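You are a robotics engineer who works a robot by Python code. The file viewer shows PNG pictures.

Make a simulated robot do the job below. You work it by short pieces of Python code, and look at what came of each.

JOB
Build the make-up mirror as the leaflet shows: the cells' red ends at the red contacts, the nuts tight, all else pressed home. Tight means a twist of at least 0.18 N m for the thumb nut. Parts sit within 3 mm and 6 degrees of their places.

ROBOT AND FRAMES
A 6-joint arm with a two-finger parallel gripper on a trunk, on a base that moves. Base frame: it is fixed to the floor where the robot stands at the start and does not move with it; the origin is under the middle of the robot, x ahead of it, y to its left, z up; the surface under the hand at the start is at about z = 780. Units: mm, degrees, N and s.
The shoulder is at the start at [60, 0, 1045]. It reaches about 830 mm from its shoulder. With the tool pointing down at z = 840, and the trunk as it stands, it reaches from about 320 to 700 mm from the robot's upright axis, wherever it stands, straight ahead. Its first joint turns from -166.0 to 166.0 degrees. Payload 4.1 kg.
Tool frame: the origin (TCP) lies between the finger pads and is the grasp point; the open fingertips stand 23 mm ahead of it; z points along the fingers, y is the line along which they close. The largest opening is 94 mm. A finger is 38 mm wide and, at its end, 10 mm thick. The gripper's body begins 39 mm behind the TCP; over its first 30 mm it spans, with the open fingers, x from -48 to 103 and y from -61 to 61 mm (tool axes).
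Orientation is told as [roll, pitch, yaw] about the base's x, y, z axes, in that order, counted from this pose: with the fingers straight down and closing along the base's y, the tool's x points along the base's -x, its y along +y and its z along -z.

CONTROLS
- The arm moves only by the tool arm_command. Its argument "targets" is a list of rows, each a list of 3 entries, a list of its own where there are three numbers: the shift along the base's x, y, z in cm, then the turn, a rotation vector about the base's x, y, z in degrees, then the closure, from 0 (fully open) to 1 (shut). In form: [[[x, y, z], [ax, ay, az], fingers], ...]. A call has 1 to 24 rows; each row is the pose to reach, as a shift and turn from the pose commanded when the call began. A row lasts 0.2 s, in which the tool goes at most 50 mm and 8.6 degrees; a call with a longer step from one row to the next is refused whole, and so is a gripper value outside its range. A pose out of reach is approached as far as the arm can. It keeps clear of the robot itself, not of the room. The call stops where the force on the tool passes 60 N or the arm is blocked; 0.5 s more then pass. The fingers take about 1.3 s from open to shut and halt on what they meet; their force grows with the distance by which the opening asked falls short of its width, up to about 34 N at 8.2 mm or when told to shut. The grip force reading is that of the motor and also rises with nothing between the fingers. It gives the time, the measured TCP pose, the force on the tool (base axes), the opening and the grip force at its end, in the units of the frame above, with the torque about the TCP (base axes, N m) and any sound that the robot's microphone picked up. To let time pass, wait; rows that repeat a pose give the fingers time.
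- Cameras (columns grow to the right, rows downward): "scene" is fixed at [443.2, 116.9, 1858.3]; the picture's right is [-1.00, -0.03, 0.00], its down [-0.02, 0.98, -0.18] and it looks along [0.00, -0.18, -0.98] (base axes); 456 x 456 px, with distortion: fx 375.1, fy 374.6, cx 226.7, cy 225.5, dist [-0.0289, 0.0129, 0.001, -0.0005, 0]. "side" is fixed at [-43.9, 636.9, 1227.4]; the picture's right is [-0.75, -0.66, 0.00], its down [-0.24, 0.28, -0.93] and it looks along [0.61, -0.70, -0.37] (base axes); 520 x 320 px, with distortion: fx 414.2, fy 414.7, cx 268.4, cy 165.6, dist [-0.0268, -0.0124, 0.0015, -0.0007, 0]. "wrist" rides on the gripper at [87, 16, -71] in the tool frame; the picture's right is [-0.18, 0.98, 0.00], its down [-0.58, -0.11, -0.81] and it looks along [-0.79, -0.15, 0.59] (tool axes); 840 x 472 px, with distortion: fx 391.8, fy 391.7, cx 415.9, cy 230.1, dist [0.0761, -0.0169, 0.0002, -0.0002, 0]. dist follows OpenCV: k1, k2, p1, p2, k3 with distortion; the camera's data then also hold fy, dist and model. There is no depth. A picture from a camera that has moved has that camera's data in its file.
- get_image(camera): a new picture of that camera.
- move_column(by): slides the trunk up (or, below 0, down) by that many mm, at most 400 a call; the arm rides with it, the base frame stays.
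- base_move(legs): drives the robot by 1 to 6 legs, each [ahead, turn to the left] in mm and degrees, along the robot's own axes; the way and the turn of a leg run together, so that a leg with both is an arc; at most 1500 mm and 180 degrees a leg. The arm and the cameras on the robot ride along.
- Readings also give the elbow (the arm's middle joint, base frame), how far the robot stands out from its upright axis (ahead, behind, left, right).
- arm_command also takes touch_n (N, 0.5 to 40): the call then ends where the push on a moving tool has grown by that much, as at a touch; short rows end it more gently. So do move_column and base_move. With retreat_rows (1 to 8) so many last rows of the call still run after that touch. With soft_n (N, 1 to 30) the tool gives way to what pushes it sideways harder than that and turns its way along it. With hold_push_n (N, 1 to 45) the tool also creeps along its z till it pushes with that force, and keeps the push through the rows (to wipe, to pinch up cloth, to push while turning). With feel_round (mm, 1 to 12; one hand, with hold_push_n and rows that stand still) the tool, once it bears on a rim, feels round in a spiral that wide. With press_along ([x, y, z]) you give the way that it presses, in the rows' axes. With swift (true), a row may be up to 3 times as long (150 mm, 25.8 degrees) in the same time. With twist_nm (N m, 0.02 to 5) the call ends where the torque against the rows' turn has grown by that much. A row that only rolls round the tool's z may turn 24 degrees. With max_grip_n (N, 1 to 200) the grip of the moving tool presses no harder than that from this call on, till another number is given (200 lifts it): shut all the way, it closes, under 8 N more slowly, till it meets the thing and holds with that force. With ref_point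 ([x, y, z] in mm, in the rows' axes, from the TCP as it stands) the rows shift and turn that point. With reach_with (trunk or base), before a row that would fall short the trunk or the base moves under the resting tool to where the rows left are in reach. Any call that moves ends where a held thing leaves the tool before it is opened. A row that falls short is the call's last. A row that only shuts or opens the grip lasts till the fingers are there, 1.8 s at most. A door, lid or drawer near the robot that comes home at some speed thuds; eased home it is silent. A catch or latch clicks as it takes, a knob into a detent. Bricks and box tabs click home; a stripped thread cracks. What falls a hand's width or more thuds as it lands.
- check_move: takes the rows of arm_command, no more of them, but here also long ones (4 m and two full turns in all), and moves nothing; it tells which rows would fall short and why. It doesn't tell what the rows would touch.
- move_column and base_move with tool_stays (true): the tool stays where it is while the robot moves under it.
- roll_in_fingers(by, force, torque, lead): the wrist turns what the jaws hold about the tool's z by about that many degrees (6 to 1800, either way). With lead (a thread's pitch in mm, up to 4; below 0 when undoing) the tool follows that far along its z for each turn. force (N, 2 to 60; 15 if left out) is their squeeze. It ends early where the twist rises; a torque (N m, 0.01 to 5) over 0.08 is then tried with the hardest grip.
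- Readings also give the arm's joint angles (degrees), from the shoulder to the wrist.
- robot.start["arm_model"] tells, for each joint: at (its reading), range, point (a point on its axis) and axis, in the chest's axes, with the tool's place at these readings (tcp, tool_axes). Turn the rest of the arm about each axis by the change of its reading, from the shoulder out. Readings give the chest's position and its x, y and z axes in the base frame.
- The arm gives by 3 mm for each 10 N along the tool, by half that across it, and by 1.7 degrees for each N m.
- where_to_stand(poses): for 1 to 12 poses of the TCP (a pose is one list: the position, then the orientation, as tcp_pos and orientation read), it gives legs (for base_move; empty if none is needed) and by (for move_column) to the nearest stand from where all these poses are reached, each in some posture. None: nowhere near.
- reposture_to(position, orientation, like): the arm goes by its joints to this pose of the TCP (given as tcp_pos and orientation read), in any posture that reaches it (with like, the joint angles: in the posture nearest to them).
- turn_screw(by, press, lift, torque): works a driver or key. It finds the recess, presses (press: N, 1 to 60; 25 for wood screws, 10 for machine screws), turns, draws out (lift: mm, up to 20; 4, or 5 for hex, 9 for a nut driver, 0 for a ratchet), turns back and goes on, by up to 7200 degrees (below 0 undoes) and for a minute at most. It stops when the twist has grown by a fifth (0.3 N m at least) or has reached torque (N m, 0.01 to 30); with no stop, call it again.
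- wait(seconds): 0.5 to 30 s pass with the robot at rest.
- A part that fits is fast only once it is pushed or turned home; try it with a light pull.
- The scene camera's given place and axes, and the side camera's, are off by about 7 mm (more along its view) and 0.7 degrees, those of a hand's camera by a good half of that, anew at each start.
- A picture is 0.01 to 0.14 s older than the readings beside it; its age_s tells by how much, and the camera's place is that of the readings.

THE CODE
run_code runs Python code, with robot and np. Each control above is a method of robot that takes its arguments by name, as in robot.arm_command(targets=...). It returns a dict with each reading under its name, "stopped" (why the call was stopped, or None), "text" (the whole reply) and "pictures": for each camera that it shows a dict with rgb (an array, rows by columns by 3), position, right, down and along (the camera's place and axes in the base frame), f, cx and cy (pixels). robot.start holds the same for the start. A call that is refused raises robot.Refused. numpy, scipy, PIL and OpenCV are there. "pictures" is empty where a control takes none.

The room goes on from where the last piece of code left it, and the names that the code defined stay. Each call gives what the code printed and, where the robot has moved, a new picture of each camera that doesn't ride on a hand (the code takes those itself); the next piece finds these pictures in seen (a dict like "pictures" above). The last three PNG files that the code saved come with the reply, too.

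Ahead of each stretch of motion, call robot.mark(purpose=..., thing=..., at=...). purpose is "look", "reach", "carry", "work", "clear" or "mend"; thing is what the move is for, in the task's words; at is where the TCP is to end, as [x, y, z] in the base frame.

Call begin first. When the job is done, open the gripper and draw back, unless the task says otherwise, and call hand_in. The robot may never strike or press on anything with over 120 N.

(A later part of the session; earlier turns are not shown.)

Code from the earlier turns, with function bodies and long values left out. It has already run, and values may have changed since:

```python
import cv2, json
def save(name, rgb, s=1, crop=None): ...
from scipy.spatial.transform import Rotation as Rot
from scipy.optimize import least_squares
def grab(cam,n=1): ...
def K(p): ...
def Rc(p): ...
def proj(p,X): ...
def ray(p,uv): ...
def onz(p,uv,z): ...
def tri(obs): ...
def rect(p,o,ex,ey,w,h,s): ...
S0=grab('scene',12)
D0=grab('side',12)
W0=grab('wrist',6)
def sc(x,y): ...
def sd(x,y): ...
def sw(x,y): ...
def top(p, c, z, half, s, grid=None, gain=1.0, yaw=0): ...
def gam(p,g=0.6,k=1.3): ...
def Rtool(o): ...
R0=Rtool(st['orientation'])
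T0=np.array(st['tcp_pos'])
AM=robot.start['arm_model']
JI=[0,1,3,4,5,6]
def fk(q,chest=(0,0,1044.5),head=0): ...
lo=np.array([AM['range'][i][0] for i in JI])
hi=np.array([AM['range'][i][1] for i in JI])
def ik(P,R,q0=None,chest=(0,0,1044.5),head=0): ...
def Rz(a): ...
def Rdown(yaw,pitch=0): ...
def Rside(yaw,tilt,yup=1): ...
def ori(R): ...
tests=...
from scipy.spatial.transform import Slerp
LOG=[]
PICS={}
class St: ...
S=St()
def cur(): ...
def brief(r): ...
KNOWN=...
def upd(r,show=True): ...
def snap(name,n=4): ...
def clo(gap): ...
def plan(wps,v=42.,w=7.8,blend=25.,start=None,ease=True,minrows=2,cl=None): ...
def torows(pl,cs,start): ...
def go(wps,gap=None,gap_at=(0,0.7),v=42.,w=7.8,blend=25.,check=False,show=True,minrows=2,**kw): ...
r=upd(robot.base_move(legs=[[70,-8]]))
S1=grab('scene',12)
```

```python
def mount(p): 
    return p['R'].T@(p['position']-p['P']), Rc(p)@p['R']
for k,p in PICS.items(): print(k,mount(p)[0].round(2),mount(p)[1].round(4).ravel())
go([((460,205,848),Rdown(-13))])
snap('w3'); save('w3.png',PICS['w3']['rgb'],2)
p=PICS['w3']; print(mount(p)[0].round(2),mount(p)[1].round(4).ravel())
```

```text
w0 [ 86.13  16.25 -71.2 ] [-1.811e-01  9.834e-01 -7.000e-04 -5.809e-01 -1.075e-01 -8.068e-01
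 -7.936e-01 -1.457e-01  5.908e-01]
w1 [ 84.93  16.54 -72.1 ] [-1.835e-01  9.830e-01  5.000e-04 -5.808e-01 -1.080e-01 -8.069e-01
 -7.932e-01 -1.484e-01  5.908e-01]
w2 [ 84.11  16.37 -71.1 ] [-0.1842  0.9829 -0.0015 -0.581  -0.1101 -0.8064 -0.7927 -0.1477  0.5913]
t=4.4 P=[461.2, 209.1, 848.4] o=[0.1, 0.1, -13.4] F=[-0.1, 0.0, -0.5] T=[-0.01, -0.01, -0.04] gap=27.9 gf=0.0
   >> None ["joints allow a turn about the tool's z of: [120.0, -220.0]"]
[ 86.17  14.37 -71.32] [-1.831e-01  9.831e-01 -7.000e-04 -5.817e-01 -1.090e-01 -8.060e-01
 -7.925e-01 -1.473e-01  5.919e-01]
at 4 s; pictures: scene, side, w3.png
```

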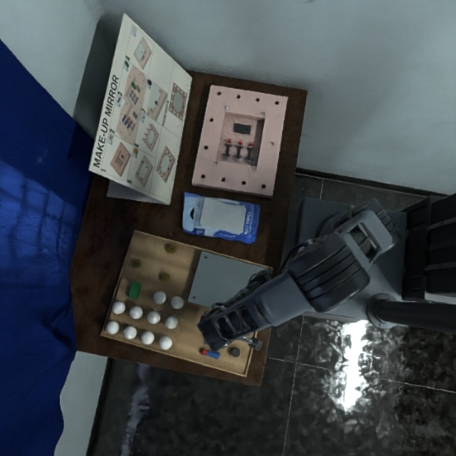

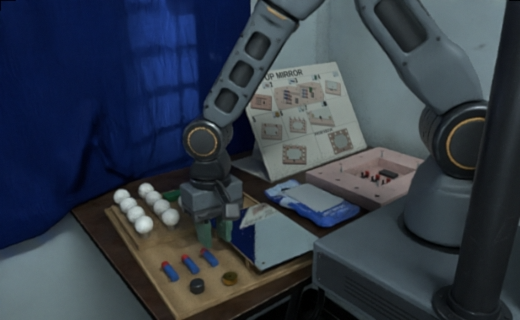

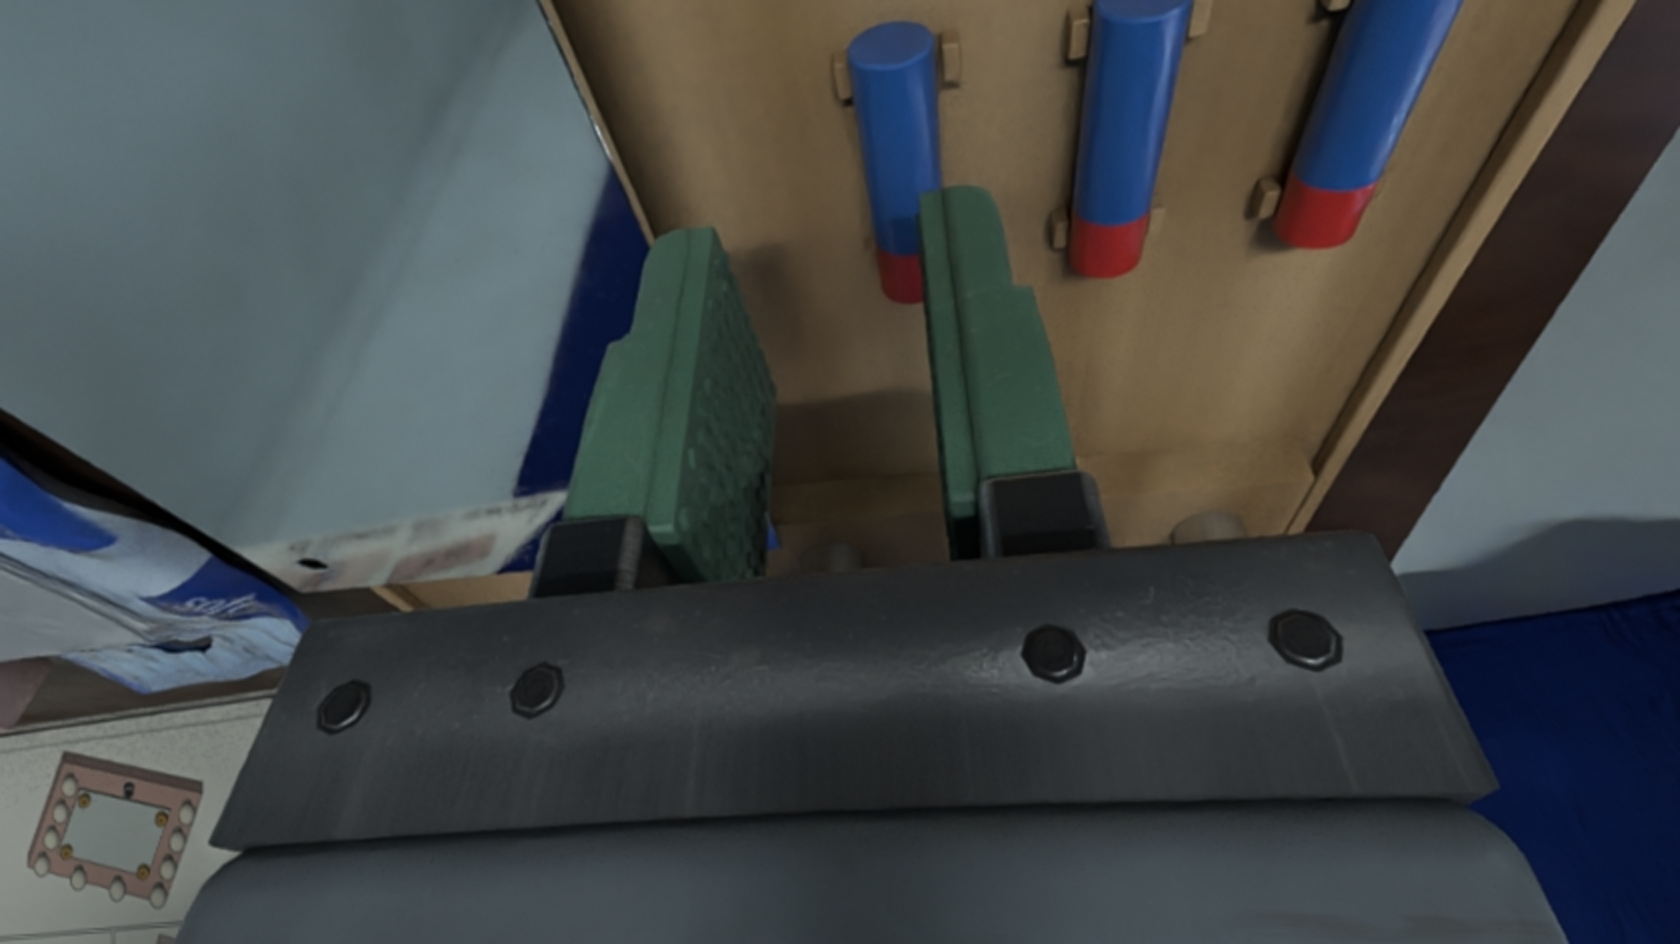

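```python
def zoom(p,c,half,s=8,g=0.7,k=1.2,step=10,marks=None):
    hx,hy=half if hasattr(half,'__len__') else (half,half)
    x0=int(c[0]-hx); y0=int(c[1]-hy)
    u,v=np.meshgrid((np.arange(2*hx*s)/s+x0).astype(np.float32),(np.arange(2*hy*s)/s+y0).astype(np.float32))
    im=cv2.remap(p['f32'],u,v,cv2.INTER_CUBIC)
    im=np.clip(255*(np.clip(im,0,255)/255*k)**g,0,255).astype(np.uint8)
    for x in range(int(np.ceil(x0/step))*step,x0+2*hx,step):
        X=int((x-x0)*s); cv2.line(im,(X,0),(X,8),(255,255,0),1); cv2.putText(im,str(x),(X-12,20),0,0.38,(255,255,0),1)
    for y in range(int(np.ceil(y0/step))*step,y0+2*hy,step):
        Y=int((y-y0)*s); cv2.line(im,(0,Y),(8,Y),(255,255,0),1); cv2.putText(im,str(y),(10,Y+4),0,0.38,(255,255,0),1)
    if marks is not None:
        for m,col in marks:
            for q in np.reshape(m,(-1,2)):
                if np.isfinite(q).all() and abs(q).max()<5000: cv2.circle(im,(int(round((q[0]-x0)*s)),int(round((q[1]-y0)*s))),1,col,-1)
    return im
def nomtool(dm=np.zeros(6)):
    p=dict(W0); R=Rot.from_rotvec(np.radians(dm[3:])).as_matrix()
    p['position']=M0p+dm[:3]; A=M0R@R.T; p['right'],p['down'],p['along']=A; return p
M0p=np.mean([mount(p)[0] for p in PICS.values()],0); M0R=Rot.from_matrix([mount(p)[1] for p in PICS.values()]).mean().as_matrix()
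print(M0p,M0R)
def fingerlines(gap):
    L=[]
    for s in (-1,1):
        y=s*gap/2; t=np.linspace(0,1,40)[:,None]
        for a,b in [((19,y,23),(19,y,-25)),((19,y,23),(-19,y,23)),((-19,y,23),(-19,y,-25)),((19,y,23),(19,y+s*10,23))]:
            L.append(np.array(a)*(1-t)+np.array(b)*t)
    return np.concatenate(L)
ct=nomtool()
save('a.png',zoom(PICS['w2'],(410,195),(160,115),5,step=20,marks=[(proj(ct,fingerlines(27.9)),(255,0,0))]))
save('b.png',np.hstack([zoom(W0,(215,225),(110,115),4,step=20,marks=[(proj(ct,fingerlines(93.9)),(255,0,0))]),zoom(W0,(670,175),(110,115),4,step=20,marks=[(proj(ct,fingerlines(93.9)),(255,0,0))])]))
for l in LOG:
    ax=np.array(l['chest axes']); P,R,_=fk(l['joint angles'],np.array(l['chest position']),l['robot x, y, heading'][2]); print(P.round(1),ori(R).round(1),l['tcp_pos'],l['chest position'],l['robot x, y, heading'],l['joint angles'])
```

```text
[ 85.33429525  15.88210846 -71.4323027 ] [[-1.82983193e-01  9.83115864e-01 -5.90336410e-04]
 [-5.81114380e-01 -1.08644664e-01 -8.06537299e-01]
 [-7.92983750e-01 -1.47239717e-01  5.91182914e-01]]
[ 544.1  -15.4 1055.8] [-0.   0.1 -8. ] [544.3, -15.1, 1055.8] [69.4, -4.8, 1044.6] [70.2, -2.8, -8.0] [-7.7, 11.1, 0.0, 104.2, 0.0, 64.8, 7.7]
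[445.5 172.7 925.1] [ -0.1  -0.1 -12.9] [445.1, 172.7, 925.6] [69.5, -4.7, 1044.6] [70.1, -2.8, -8.0] [-38.5, 16.0, 0.0, 123.5, -0.3, 40.5, 43.6]
[459.4 208.2 846.9] [  0.2   0.2 -13.3] [461.2, 209.1, 848.4] [69.6, -4.7, 1044.6] [70.1, -2.8, -8.0] [-41.7, 31.1, 0.0, 117.7, 0.5, 31.2, 46.6]
at 4 s; pictures: a.png, b.png
```

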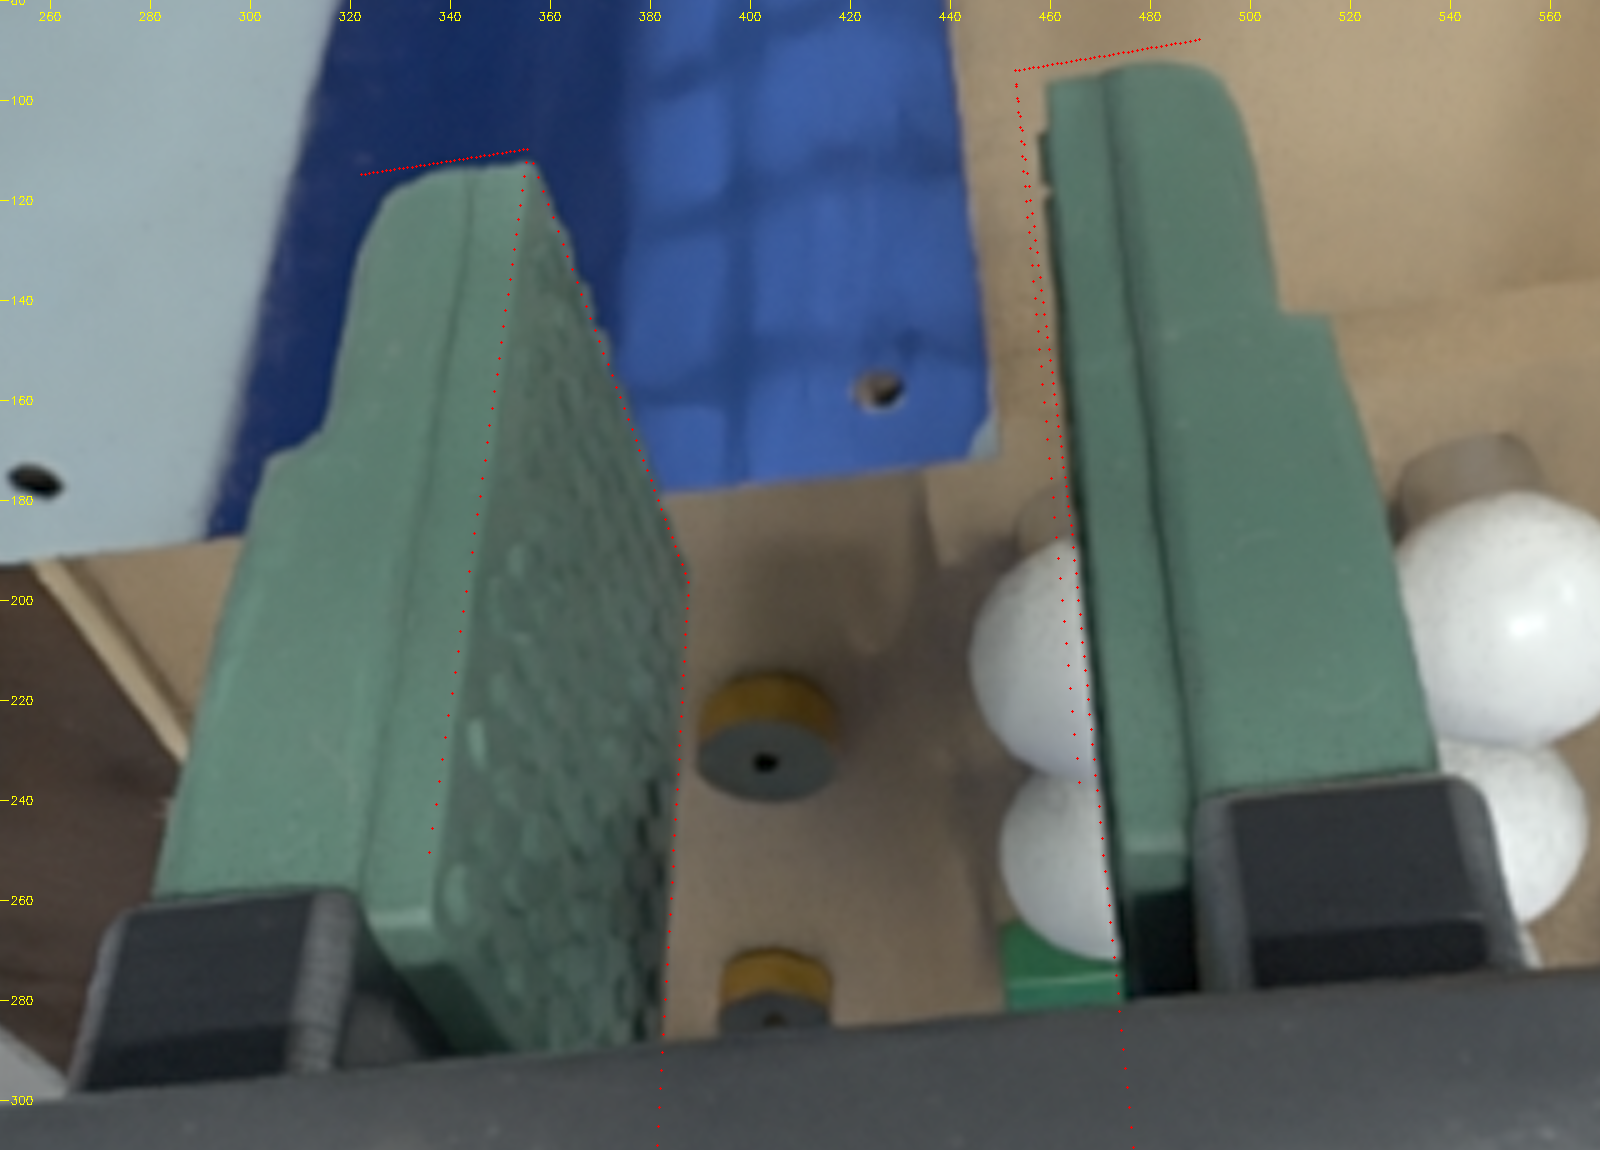

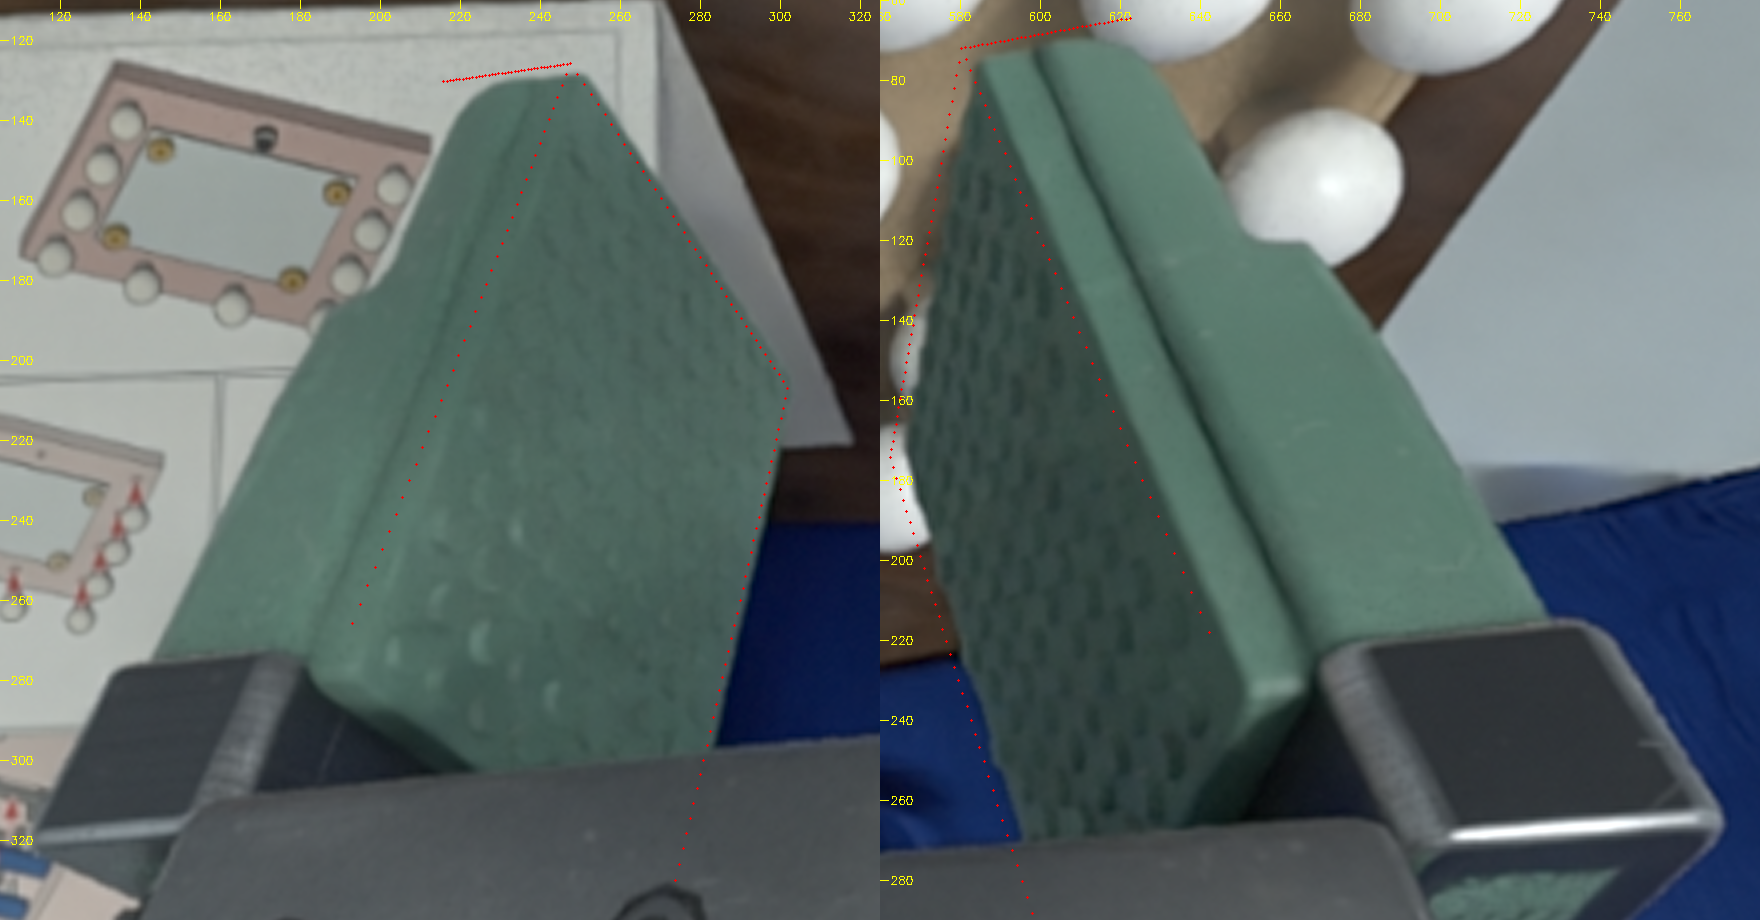

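```python
from scipy.ndimage import map_coordinates, gaussian_filter1d
def fuse(p,l):
    """best tool pose from the reading, the joint angles and the camera data"""
    Pf,Rf,_=fk(l['joint angles'],np.array(l['chest position']),l['robot x, y, heading'][2])
    Pr,Rr=np.array(l['tcp_pos']),Rtool(l['orientation'])
    Rcam=Rc(p).T@M0R; R=Rot.from_matrix([Rf,Rr,Rcam]).mean().as_matrix()
    Pc=p['position']-R@M0p
    return (Pf*1.5+Pr+Pc)/3.5,R
for k,l in zip(['w0','w1','w2','w3'],[robot.start]+LOG):
    p=PICS[k]; p['log']=l; p['Pf'],p['Rf']=fuse(p,l); print(k,p['Pf'].round(1),ori(p['Rf']).round(2))
DM=np.zeros(6)
def cam(p,dm=None,dp=None):
    if 'Pf' not in p:
        q=dict(p); d=p.get('dp',np.zeros(6)) if dp is None else dp
        q['position']=p['position']+d[:3]; q['right'],q['down'],q['along']=Rc(p)@Rot.from_rotvec(np.radians(d[3:])).as_matrix().T; return q
    dm=DM if dm is None else dm; d=p.get('dp',np.zeros(6)) if dp is None else dp
    P=p['Pf']+d[:3]; R=Rot.from_rotvec(np.radians(d[3:])).as_matrix()@p['Rf']
    q=dict(p); q['position']=P+R@(M0p+dm[:3]); A=M0R@Rot.from_rotvec(np.radians(dm[3:])).as_matrix().T@R.T
    q['right'],q['down'],q['along']=A; q['Pt']=P; q['Rt']=R; return q
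FF={'seam':[(27.9,(345,114),(471,94.5)),(93.9,(238.5,130.5),(598,73))],
    'step':[(27.9,(303.5,172),(516,143)),(93.9,(186.5,189.5),(667,120.5))],
    'padend':[(27.9,(331,263.5),(480.5,249.5)),(93.9,(189,279),(659,232))]}
FF0=np.array([[18.6,3,22.6],[18.6,13,7],[18.6,1.5,-27]])
def fingerres(dm,ff):
    ct=nomtool(dm); res=[]
    for (k,obs),f in zip(FF.items(),ff):
        for g,a,b in obs:
            res+=list((proj(ct,[f[0],-g/2-f[1],f[2]])-a)/0.7)+list((proj(ct,[f[0],g/2+f[1],f[2]])-b)/0.7)
    res+=[(ff[0][0]-18.7)/0.3,(ff[0][2]-22.7)/0.3,(ff[1][0]-18.6)/0.5,(ff[2][0]-18.6)/0.5]
    return np.r_[res,dm[:3]/3,dm[3:]/0.35]
s=least_squares(lambda x:fingerres(x[:6],x[6:].reshape(3,3)),np.r_[np.zeros(6),FF0.ravel()])
print(s.x.round(2),s.fun.round(1)); print(np.sqrt(np.diag(np.linalg.inv(s.jac.T@s.jac)))[:6].round(2))
DM=s.x[:6].copy(); FF0=s.x[6:].reshape(3,3)
def gmask(gap,grow=3):
    ct=nomtool(DM); m=np.zeros((472,840),np.uint8)
    for sg in (-1,1):
        for (x0,x1,y0,y1,z0,z1) in [(-19,19,0,10,5,23),(-19,19,0,14.5,-30,7),(-20,21,3,16,-40,-25)]:
            c=np.array([[x,sg*(gap/2+y),z] for x in (x0,x1) for y in (y0,y1) for z in (z0,z1)])
            cv2.fillConvexPoly(m,cv2.convexHull(proj(ct,c).round().astype(np.int32)),1)
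    cv2.fillConvexPoly(m,np.array([(152,309),(688,264),(750,395),(790,471),(80,471),(104,422)],np.int32),1)
    return cv2.dilate(m,np.ones((2*grow+1,2*grow+1),np.uint8))
def findedges(p,uv,n,L,pol=None):
    t=np.arange(-L-2,L+2.01,0.25); tg=np.c_[-n[:,1],n[:,0]]
    prof=0
    for a in (-1,0,1):
        q=uv[:,None,:]+t[None,:,None]*n[:,None,:]+a*tg[:,None,:]
        prof=prof+cv2.remap(p['f32'],q[...,0].astype(np.float32),q[...,1].astype(np.float32),cv2.INTER_LINEAR)/3
    g=gaussian_filter1d(prof,2.5,axis=1,order=1)*4
    m=np.linalg.norm(g,axis=2) if pol is None else np.maximum(g@np.array(pol,float),0)
    mm=m*np.exp(-0.5*(t/(1.3*L))**2); mm[:,:8]=0; mm[:,-8:]=0
    i=mm.argmax(1); k=np.arange(len(i)); i=np.clip(i,1,len(t)-2)
    a,b,c=m[k,i-1],m[k,i],m[k,i+1]; ok=(b>=a)&(b>=c)
    d=np.where(ok,0.5*(a-c)/np.minimum(a-2*b+c,-1e-6),0)
    return t[i]+d*0.25,np.where(ok,b,0)
def fitmodel(model,x0,cams,Ls=(8,4,2),prior=None,minstr=3.,mask=True,verbose=True,pol=None):
    """model(x,cam)-> list of 3D polylines"""
    x=np.array(x0,float)
    def pts(x,c): return [proj(c,l) for l in model(x,c)]
    for L in Ls:
        obs=[]
        for c in cams:
            ls=pts(x,c); uv=np.concatenate(ls); tg=np.concatenate([np.gradient(l,axis=0) for l in ls]); tg/=np.linalg.norm(tg,axis=1,keepdims=True)+1e-9
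            n=np.c_[tg[:,1],-tg[:,0]]; H,W=c['rgb'].shape[:2]
            ok=(uv[:,0]>2)&(uv[:,0]<W-3)&(uv[:,1]>2)&(uv[:,1]<H-3)
            d,sg=findedges(c,uv,n,L,pol); e=uv+d[:,None]*n; ok&=sg>minstr
            ok&=(e[:,0]>1)&(e[:,0]<W-2)&(e[:,1]>1)&(e[:,1]<H-2)
            if mask and 'gap' in c:
                gm=c['mask'] if 'mask' in c else gmask(c['gap'])
                for q in (uv,e): ok&=gm[np.clip(q[:,1].round().astype(int),0,H-1),np.clip(q[:,0].round().astype(int),0,W-1)]==0
            obs.append((ok,e,n))
        def f(x):
            r=[((np.concatenate(pts(x,c))-e)*n).sum(1)[ok] for c,(ok,e,n) in zip(cams,obs)]
            return np.concatenate(r+([np.atleast_1d(prior(x))] if prior else []))
        s=least_squares(f,x,loss='cauchy',f_scale=max(L/4,0.5)); x=s.x
    fitmodel.n=[int(o[0].sum()) for o in obs]; fitmodel.med=float(np.median(abs(s.fun))) if len(s.fun) else 99
    if verbose: print('fit',x.round(2),'n',fitmodel.n,'med %.2f'%fitmodel.med)
    fitmodel.obs=obs
    return x
def seg(a,b,n=15): t=np.linspace(0,1,n)[:,None]; return np.array(a,float)*(1-t)+np.array(b,float)*t
def circ(c,r,ax=(0,0,1),n=32,a0=0,a1=360,e1=None):
    ax=np.array(ax,float); ax/=np.linalg.norm(ax)
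    if e1 is None: e1=np.cross(ax,[0,1,0]) if abs(ax[1])<.9 else np.cross(ax,[1,0,0])
    e1=e1-ax*(e1@ax); e1=e1/np.linalg.norm(e1); e2=np.cross(ax,e1); t=np.radians(np.linspace(a0,a1,n,endpoint=(a1-a0)<360))[:,None]
    return np.array(c,float)+r*(np.cos(t)*e1+np.sin(t)*e2)
def cyl(c,A,B,r,ends=(1,1),n=15,sides=True):
    A=np.array(A,float);B=np.array(B,float); ax=(B-A)/np.linalg.norm(B-A); v=c['position']-A; vp=v-ax*(v@ax); d=np.linalg.norm(vp); e1=vp/d; e2=np.cross(ax,e1)
    al=np.arccos(min(r/d,1)); out=[]
    if sides:
        for s in (-1,1):
            o=r*(np.cos(al)*e1+s*np.sin(al)*e2); out.append(seg(A+o+ax*1,B+o-ax*1,n))
    ad=np.degrees(al)
    for E,sg,use in ((A,-1,ends[0]),(B,1,ends[1])):
        if not use: continue
        out.append(circ(E,r,ax,14,-ad+5,ad-5,e1))
        facing=(c['position']-E)@ax*sg>0
        out.append(circ(E,r,ax,14,ad+5,355-ad,e1) if facing else circ(E,r,ax,14,-ad+5,ad-5,e1))
    return out
def sph(c,C,r,n=48):
    v=np.array(C,float)-c['position']; d=np.linalg.norm(v); return [circ(np.array(C)-v/d*r*r/d,r*np.sqrt(1-(r/d)**2),v,n)]
def u2(a): a=np.radians(a); return np.array([np.cos(a),np.sin(a),0])
def ov(c,lines,col=(255,255,0)): return (proj(c,np.concatenate(lines)),col)
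c3=cam(PICS['w3']); c2=cam(PICS['w2']); c1=cam(PICS['w1']); c0=cam(PICS['w0'])
for n,o in {'nut2':[(c0,sw(954,174)),(c2,(403,232.5))],'nut3':[(c0,sw(895,317)),(c1,sw(1071,161)),(c2,(405,284))],'mirFR':[(c2,(257,176.3)),(c3,sw(313,564))],'holeFL':[(c0,sw(210,84)),(c2,sw(88,520))],'leafBL':[(c0,sw(540,221)),(c1,sw(648,88)),(c2,sw(441,532))],
  'chock':[(c2,sw(1166,26)),(c3,sw(1058,230))]}.items(): print(n,tri(o))
for z in (784,788,792,796): print(z,onz(c3,sw(892,46),z).round(1),onz(c3,sw(1112,262),z+5).round(1),onz(c2,sw(1204,45),z+5).round(1))
```

```text
w0 [ 472.2   54.7 1056.4] [-0.   -0.01 -0.06]
w1 [ 544.3  -15.1 1056. ] [-0.03  0.03 -8.01]
w2 [445.7 172.8 925.3] [ -0.16  -0.11 -12.91]
w3 [460.1 208.4 847.7] [  0.13   0.14 -13.38]
[  1.48  -0.84  -1.07  -0.14  -0.04  -0.1   18.74   4.33  22.71  18.59
  13.39   1.03  18.47   2.06 -28.23] [-0.4  1.  -0.3  0.1  0.5 -0.3  0.2 -0.7 -0.1  1.2 -0.3  0.6  0.2 -2.3
  0.5  0.4  0.2  1.1 -0.  -0.7 -0.2  0.5 -0.3 -0.8  0.1  0.  -0.  -0.3
  0.5 -0.3 -0.4 -0.4 -0.1 -0.3]
[0.52 0.28 0.69 0.1  0.31 0.11]
nut2 (array([614.6653641 ,  86.85810907, 797.98403247]), [array([-0. , -0.1]), array([0.1, 0. ])])
nut3 (array([700.43103656,  49.23063131, 797.99119388]), [array([0.4, 0.2]), array([-0.3, -0.1]), array([-0.1, -0.1])])
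mirFR (array([502.41491967,  30.02110153, 808.92769396]), [array([0.4, 0.4]), array([-0.6, -0.4])])
holeFL (array([ 515.50389047, -210.20374505,  807.39171952]), [array([0.1, 0.1]), array([-0.1, -0. ])])
leafBL (array([ 616.10599265, -127.35000352,  779.29169547]), [array([ 0.6, -0.4]), array([-0.6,  0.4]), array([-0.1,  0.2])])
chock (array([488.41128528, 244.34786416, 790.83329898]), [array([-0.2, -0.1]), array([0.3, 0.1])])
784 [444.9 225.6 784. ] [502.6 252.9 789. ] [498.6 253.2 789. ]
788 [443.  226.2 788. ] [498.9 252.6 793. ] [496.  252.3 793. ]
792 [441.1 226.7 792. ] [495.1 252.3 797. ] [493.4 251.5 797. ]
796 [439.2 227.2 796. ] [491.4 252.  801. ] [490.8 250.6 801. ]
at 4 s; pictures: none, as the robot has not moved
```

```python
def cellsmodel(x,c):
    z,R,L=x[:3]; out=[]
    for i in range(3):
        cx,cy,a=x[3+3*i:6+3*i]; C=np.array([cx,cy,z]); out+=cyl(c,C-u2(a)*L/2,C+u2(a)*L/2,R)
    return out
x0=[793,7.1,50, 465,221,-13.5, 474,258,-13.5, 483,295,-13.5]
xc=fitmodel(cellsmodel,x0,[c3,c2],Ls=(8,5,3,2,2),prior=lambda x:[(x[2]-50)*1.0])
save('a.png',zoom(c3,(570,85),(170,85),5,step=20,marks=[ov(c3,cellsmodel(xc,c3))]))
save('b.png',zoom(c2,(600,35),(120,35),6,step=20,marks=[ov(c2,cellsmodel(xc,c2))]))
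```

```text
fit [793.79   6.79  47.42 462.94 220.59 -14.47 472.44 257.21 -14.1  482.01
 293.66 -14.05] n [132, 61] med 0.17
at 4 s; pictures: a.png, b.png
```

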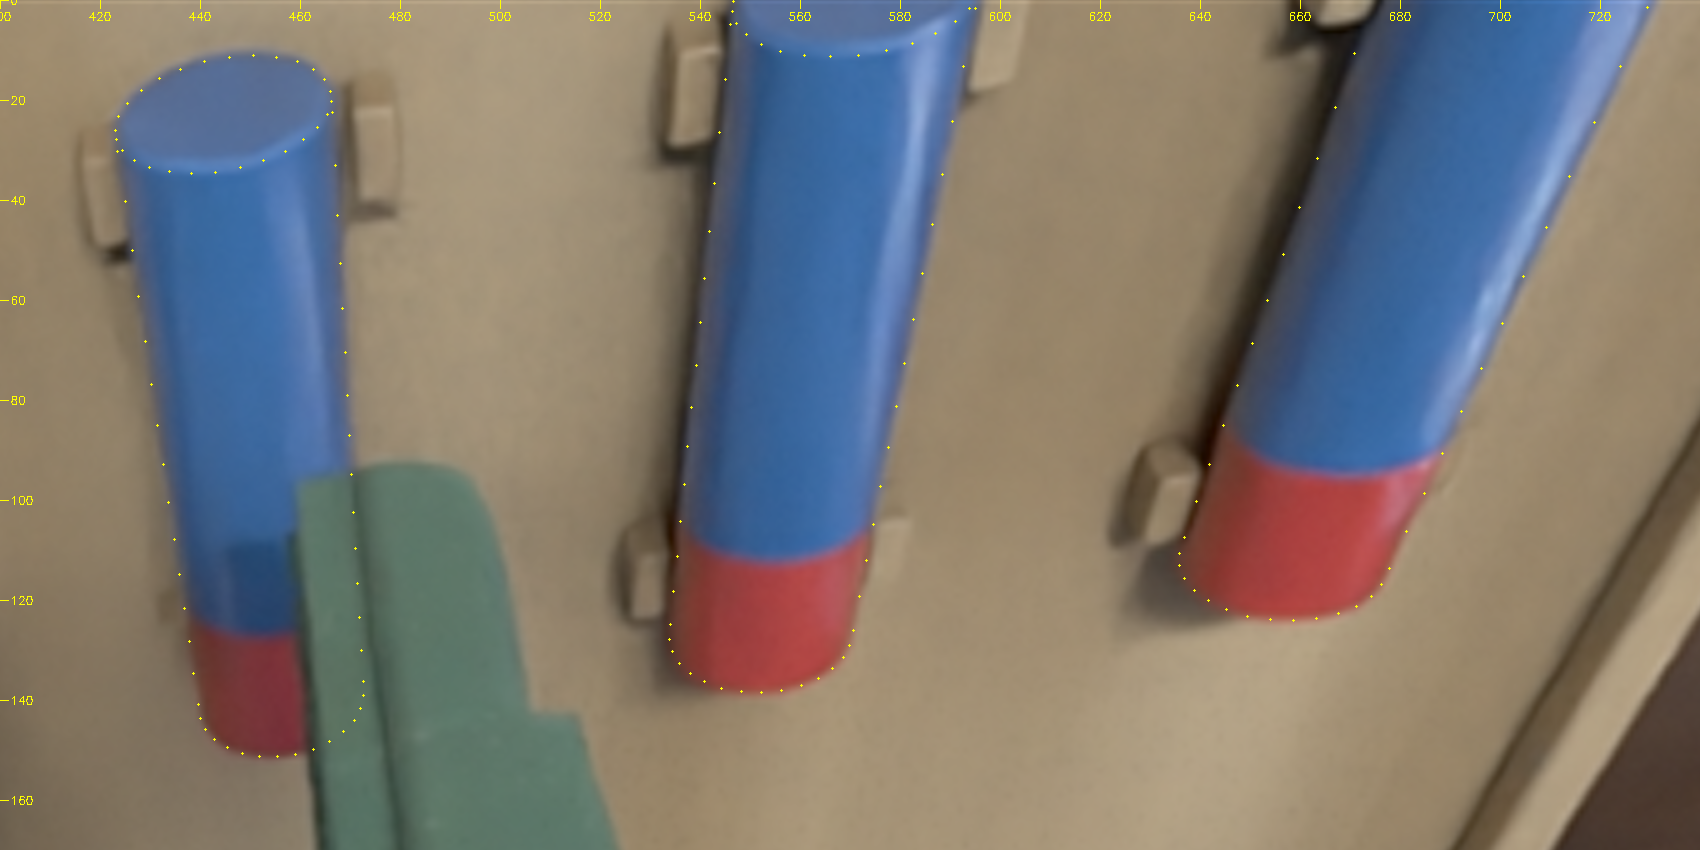

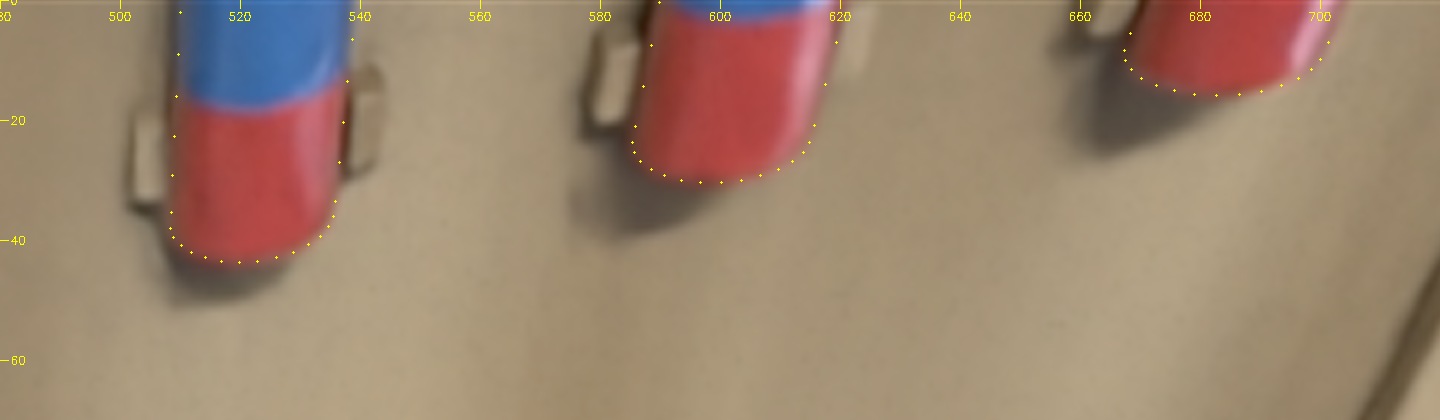

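```python
S.P=np.array([459.9,207.3,847.4]); S.R=Rtool([0.2,0.1,-13.1])
def meas(l=None):
    l=S.r if l is None else l
    Pf,Rf,_=fk(l['joint angles'],np.array(l['chest position']),l['robot x, y, heading'][2])
    return (Pf*1.5+np.array(l['tcp_pos']))/2.5,Rot.from_matrix([Rf,Rtool(l['orientation'])]).mean().as_matrix()
def cur(): return S.P.copy(),S.R.copy()
KNOWN=KNOWN+('joints allow',)
def brief(r):
    P,R=meas(r)
    return 't=%.1f P=%s o=%s F=%s T=%s gap=%.1f gf=%.1f'%(r['time_s'],P.round(1),ori(R).round(1),r['ft_force'],r['ft_torque'],r['finger_gap'],r['grip_force'])
def snap(name,n=4):
    p=grab('wrist',n); p['gap']=S.r['finger_gap']; p['log']={k:v for k,v in S.r.items() if k!='pictures'}
    p['Pf'],p['Rf']=fuse(p,p['log']); p['cmd']=cur(); p['mask']=gmask(p['gap']); PICS[name]=p; return cam(p)
def resync(): S.P,S.R=meas()
def send(pl,cs,show=True,**kw):
    r=upd(robot.arm_command(targets=torows(pl,cs,cur()),**kw),show)
    S.c=cs[-1]
    if r['stopped'] or any(k in kw for k in ('hold_push_n','soft_n')): resync()
    else: S.P,S.R=np.array(pl[-1][0],float),pl[-1][1]
    return r
def go(wps,gap=None,gap_at=(0,0.7),v=42.,w=7.8,blend=25.,check=False,show=True,minrows=2,**kw):
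    start=cur(); pl=plan(wps,v,w,blend,start,minrows=minrows)
    c1=S.c if gap is None else clo(gap)
    cs=[S.c+(c1-S.c)*np.clip((f-gap_at[0])/max(gap_at[1]-gap_at[0],1e-6),0,1) for _,_,f in pl]
    if check:
        idx=np.unique(np.linspace(0,len(pl)-1,min(24,len(pl))).round().astype(int))
        t=robot.check_move(targets=torows([pl[i] for i in idx],[cs[i] for i in idx],start))['text']; print(len(pl),'rows:',t); return t
    nc=int(np.ceil(len(pl)/24)); per=int(np.ceil(len(pl)/nc))
    for i in range(0,len(pl),per):
        r=send(pl[i:i+per],cs[i:i+per],show,**kw)
        if r['stopped']: break
    return r
def line(d,step,**kw):
    d=np.array(d,float); n=int(min(24,max(1,np.ceil(np.linalg.norm(d)/step))))
    return send([(S.P+d*(i+1)/n,S.R,0) for i in range(n)],[S.c]*n,**kw)
def grip(gap,**kw): return send([(S.P,S.R,0)],[clo(gap)],**kw)
robot.mark(purpose='reach',thing='first cell',at=[464,220,811])
go([((463.8,220.3,832),Rdown(-14.2)),((463.8,220.3,816),Rdown(-14.2))],v=14,blend=6)
c4=snap('w4')
xc=fitmodel(cellsmodel,xc,[c4,c3,c2],Ls=(8,5,3,2,2))
print(c4['Pt'],S.P)
save('a.png',zoom(c4,(530,120),(230,120),4,step=20,marks=[ov(c4,cellsmodel(xc,c4))]))
```

```text
t=5.7 P=[464.  220.8 816.6] o=[  0.2   0.1 -14.2] F=[0.6, 0.5, -0.4] T=[-0.01, 0.02, 0.0] gap=27.9 gf=0.0
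fit [792.13   6.96  47.97 463.71 220.53 -14.39 473.23 257.46 -14.39 482.86
 294.55 -14.51] n [160, 102, 40] med 0.21
[463.97125699 220.9174704  816.51693493] [463.8 220.3 816. ]
at 6 s; pictures: scene, side, a.png
```

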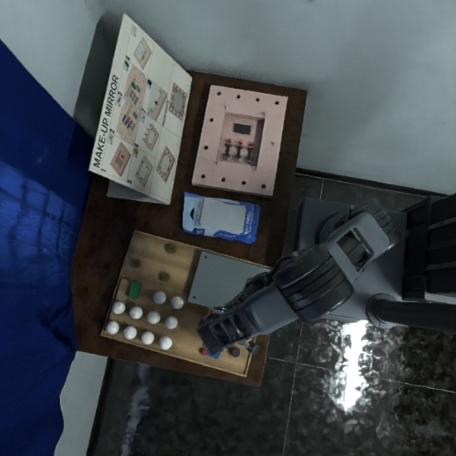

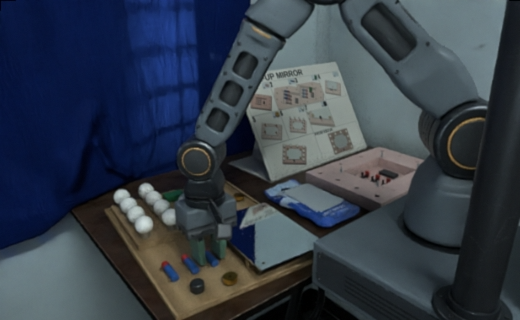

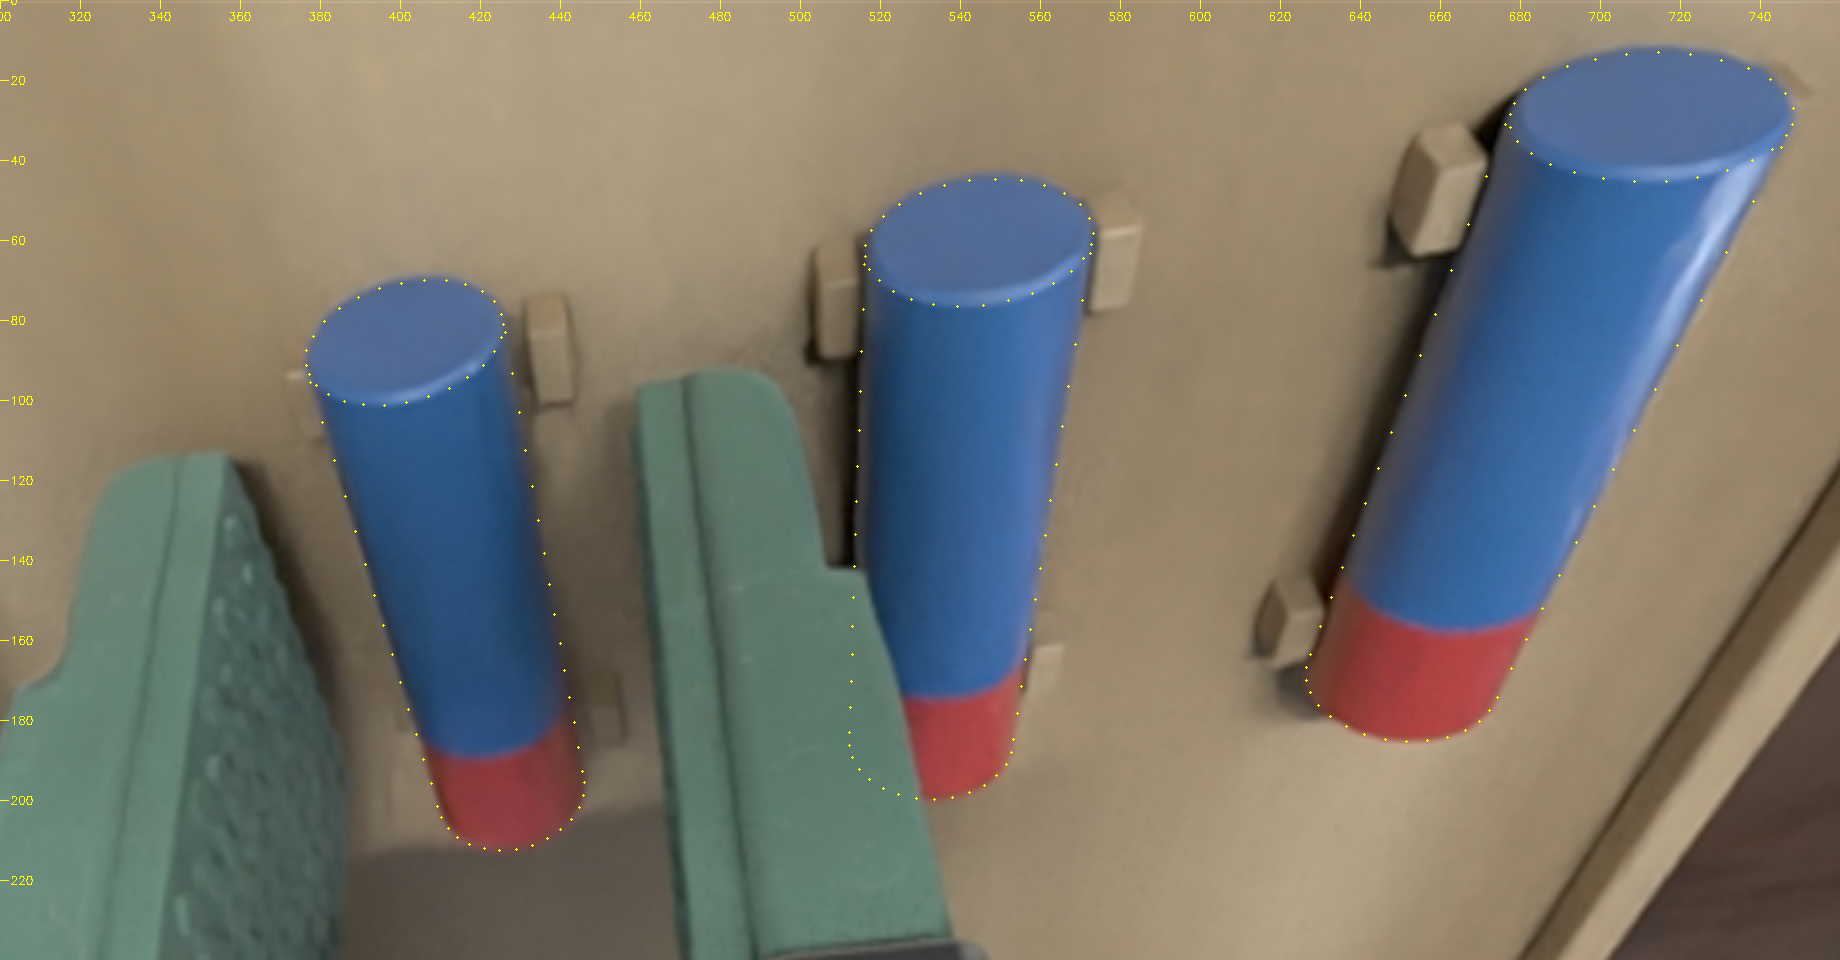

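```python
r=line([0,0,-13],0.9,touch_n=2.5)
print(r['text'])
c5=snap('w5'); print(c5['Pt'],S.P)
xc=fitmodel(cellsmodel,xc,[c5,c4,c3,c2],Ls=(5,3,2,2))
```

```text
t=8.4 P=[463.8 220.5 809.2] o=[  0.2   0.1 -14.2] F=[-0.4, -0.2, 1.4] T=[0.01, 0.0, -0.02] gap=27.9 gf=0.0
   >> stopped in row 11: the force on the tool changed by as much as was asked; the commanded pose now lies on the row's line, as far along as the tool got ["stopped in row 11: the force on the tool changed by as much as was asked; the commanded pose now lies on the row's line, as far along as the tool got"]
time_s: 8.4
tcp_pos: [464.0, 220.7, 809.6]
orientation: [0.1, 0.1, -14.3]
ft_force: [-0.4, -0.2, 1.4]
ft_torque: [0.01, 0.0, -0.02]
finger_gap: 27.9
grip_force: 0.0
joint angles: [-42.8, 38.0, 0.0, 114.6, 0.5, 27.3, 48.5]
elbow: [310.9, 111.6, 1270.8]
joints allow a turn about the tool's z of: [120.0, -220.0]
trunk travel left (down, up): [-475.0, 115.0]
robot x, y, heading: [70.1, -2.8, -8.0]
stands out: [417.0, 264.0, 334.0, 268.0]
chest position: [69.5, -4.7, 1044.6]
chest axes: [[0.9902, -0.1394, 0.0], [0.1394, 0.9902, -0.0001], [0.0, 0.0001, 1.0]]
stopped in row 11: the force on the tool changed by as much as was asked; the commanded pose now lies on the row's line, as far along as the tool got
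[463.70258645 220.44718627 809.21531555] [463.77628508 220.52675533 809.24007288]
fit [792.07   6.98  48.02 463.61 220.54 -14.3  473.2  257.49 -14.32 482.87
 294.58 -14.48] n [161, 158, 99, 47] med 0.19
at 8 s; pictures: scene, side
```

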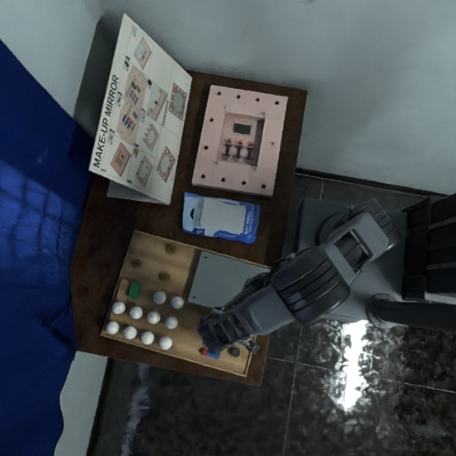

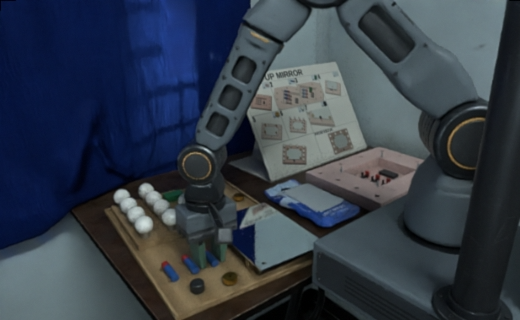

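```python
S.P=np.array([463.8,220.3,809.2]); S.R=Rdown(-14.2)
def line(d,step,show=True,**kw):
    d=np.array(d,float); n=int(min(24,max(1,np.ceil(np.linalg.norm(d)/step)))); P0,Ra=cur()
    r=send([(S.P+d*(i+1)/n,S.R,0) for i in range(n)],[S.c]*n,show,**kw)
    if r['stopped'] and 'on the row' in r['stopped']:
        u=d/np.linalg.norm(d); S.P=P0+u*((meas()[0]-P0)@u); S.R=Ra
    return r
def upd(r,show=True):
    S.r=r; LOG.append({k:v for k,v in r.items() if k!='pictures'})
    ex=[l for l in r['text'].split('\n') if not l.startswith(KNOWN)]
    if show: print(brief(r))
    if ex or r['stopped']: print('   >>',[e[:260] for e in ex] if ex else r['stopped'])
    return r
P=S.P+[0,0,4.6]
send([(P,S.R,0),(P,S.R,0),(P,S.R,0)],[clo(24),clo(20),1.0],max_grip_n=16)
c6=snap('w6')
save('a.png',zoom(c6,(420,160),(130,120),4,step=20))
```

```text
t=9.6 P=[465.2 220.2 813.3] o=[  0.3   0.1 -14.4] F=[-0.7, 2.4, 0.1] T=[0.08, 0.02, -0.02] gap=20.8 gf=13.1
   >> ['mean force: [0.41, 1.84, -0.01]']
at 10 s; pictures: scene, side, a.png
```

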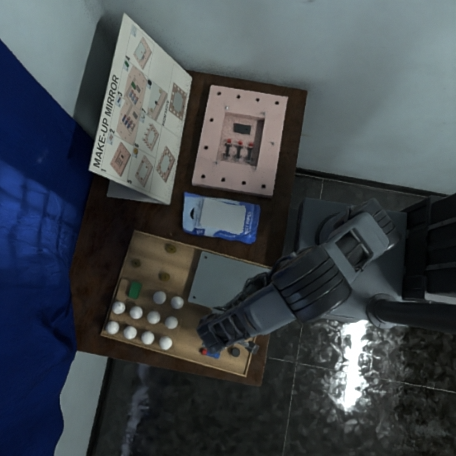

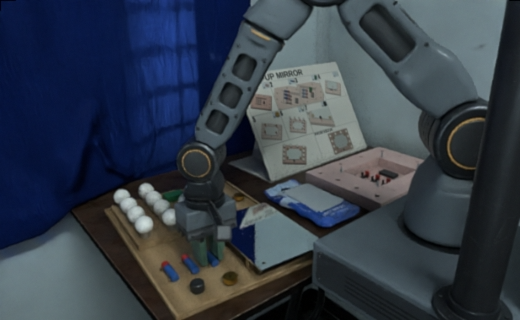

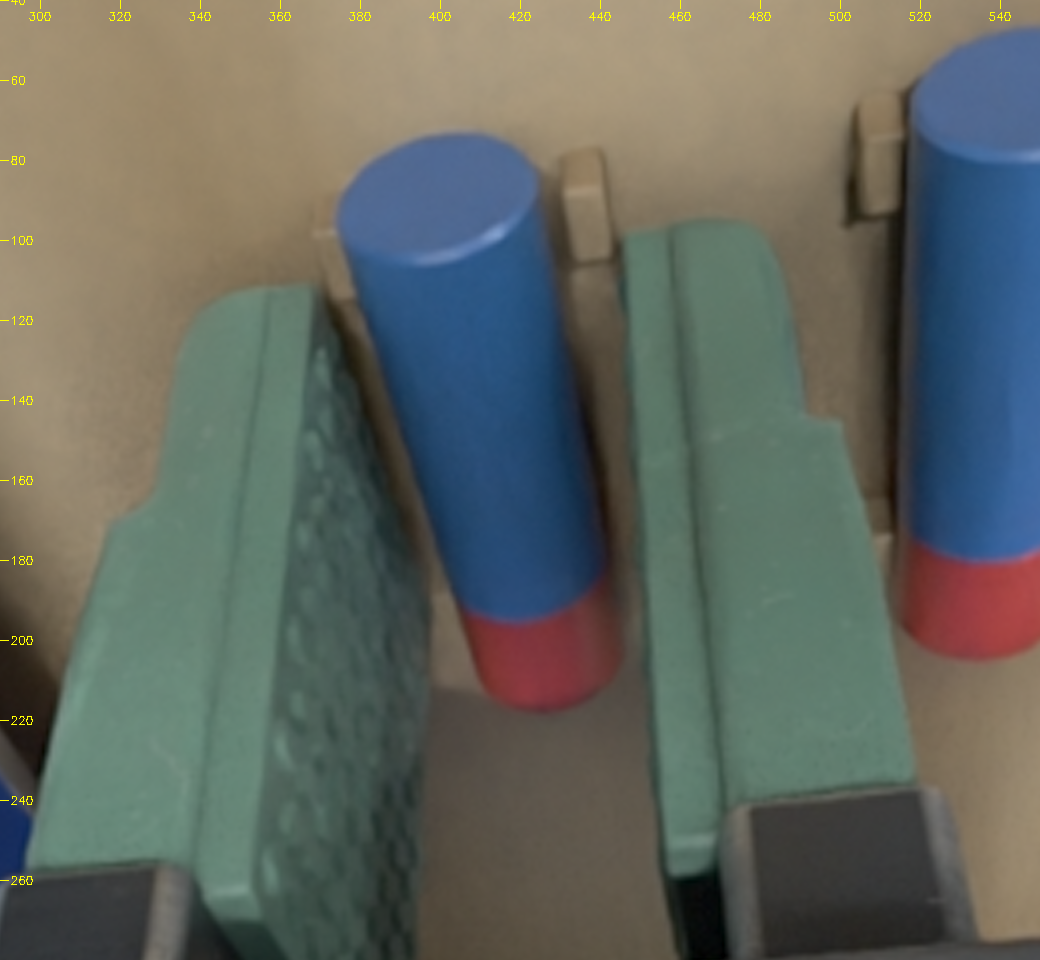

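```python
save('a.png',np.hstack([zoom(c4,(660,50),(35,35),12),zoom(c5,(660,60),(35,35),12)]))
save('b.png',np.hstack([zoom(c4,(625,155),(30,30),12),zoom(c4,(438,88),(30,30),12)]))
print(c6['Pt'])
```

```text
[465.39274579 220.11353883 812.89767332]
at 10 s; pictures: a.png, b.png
```

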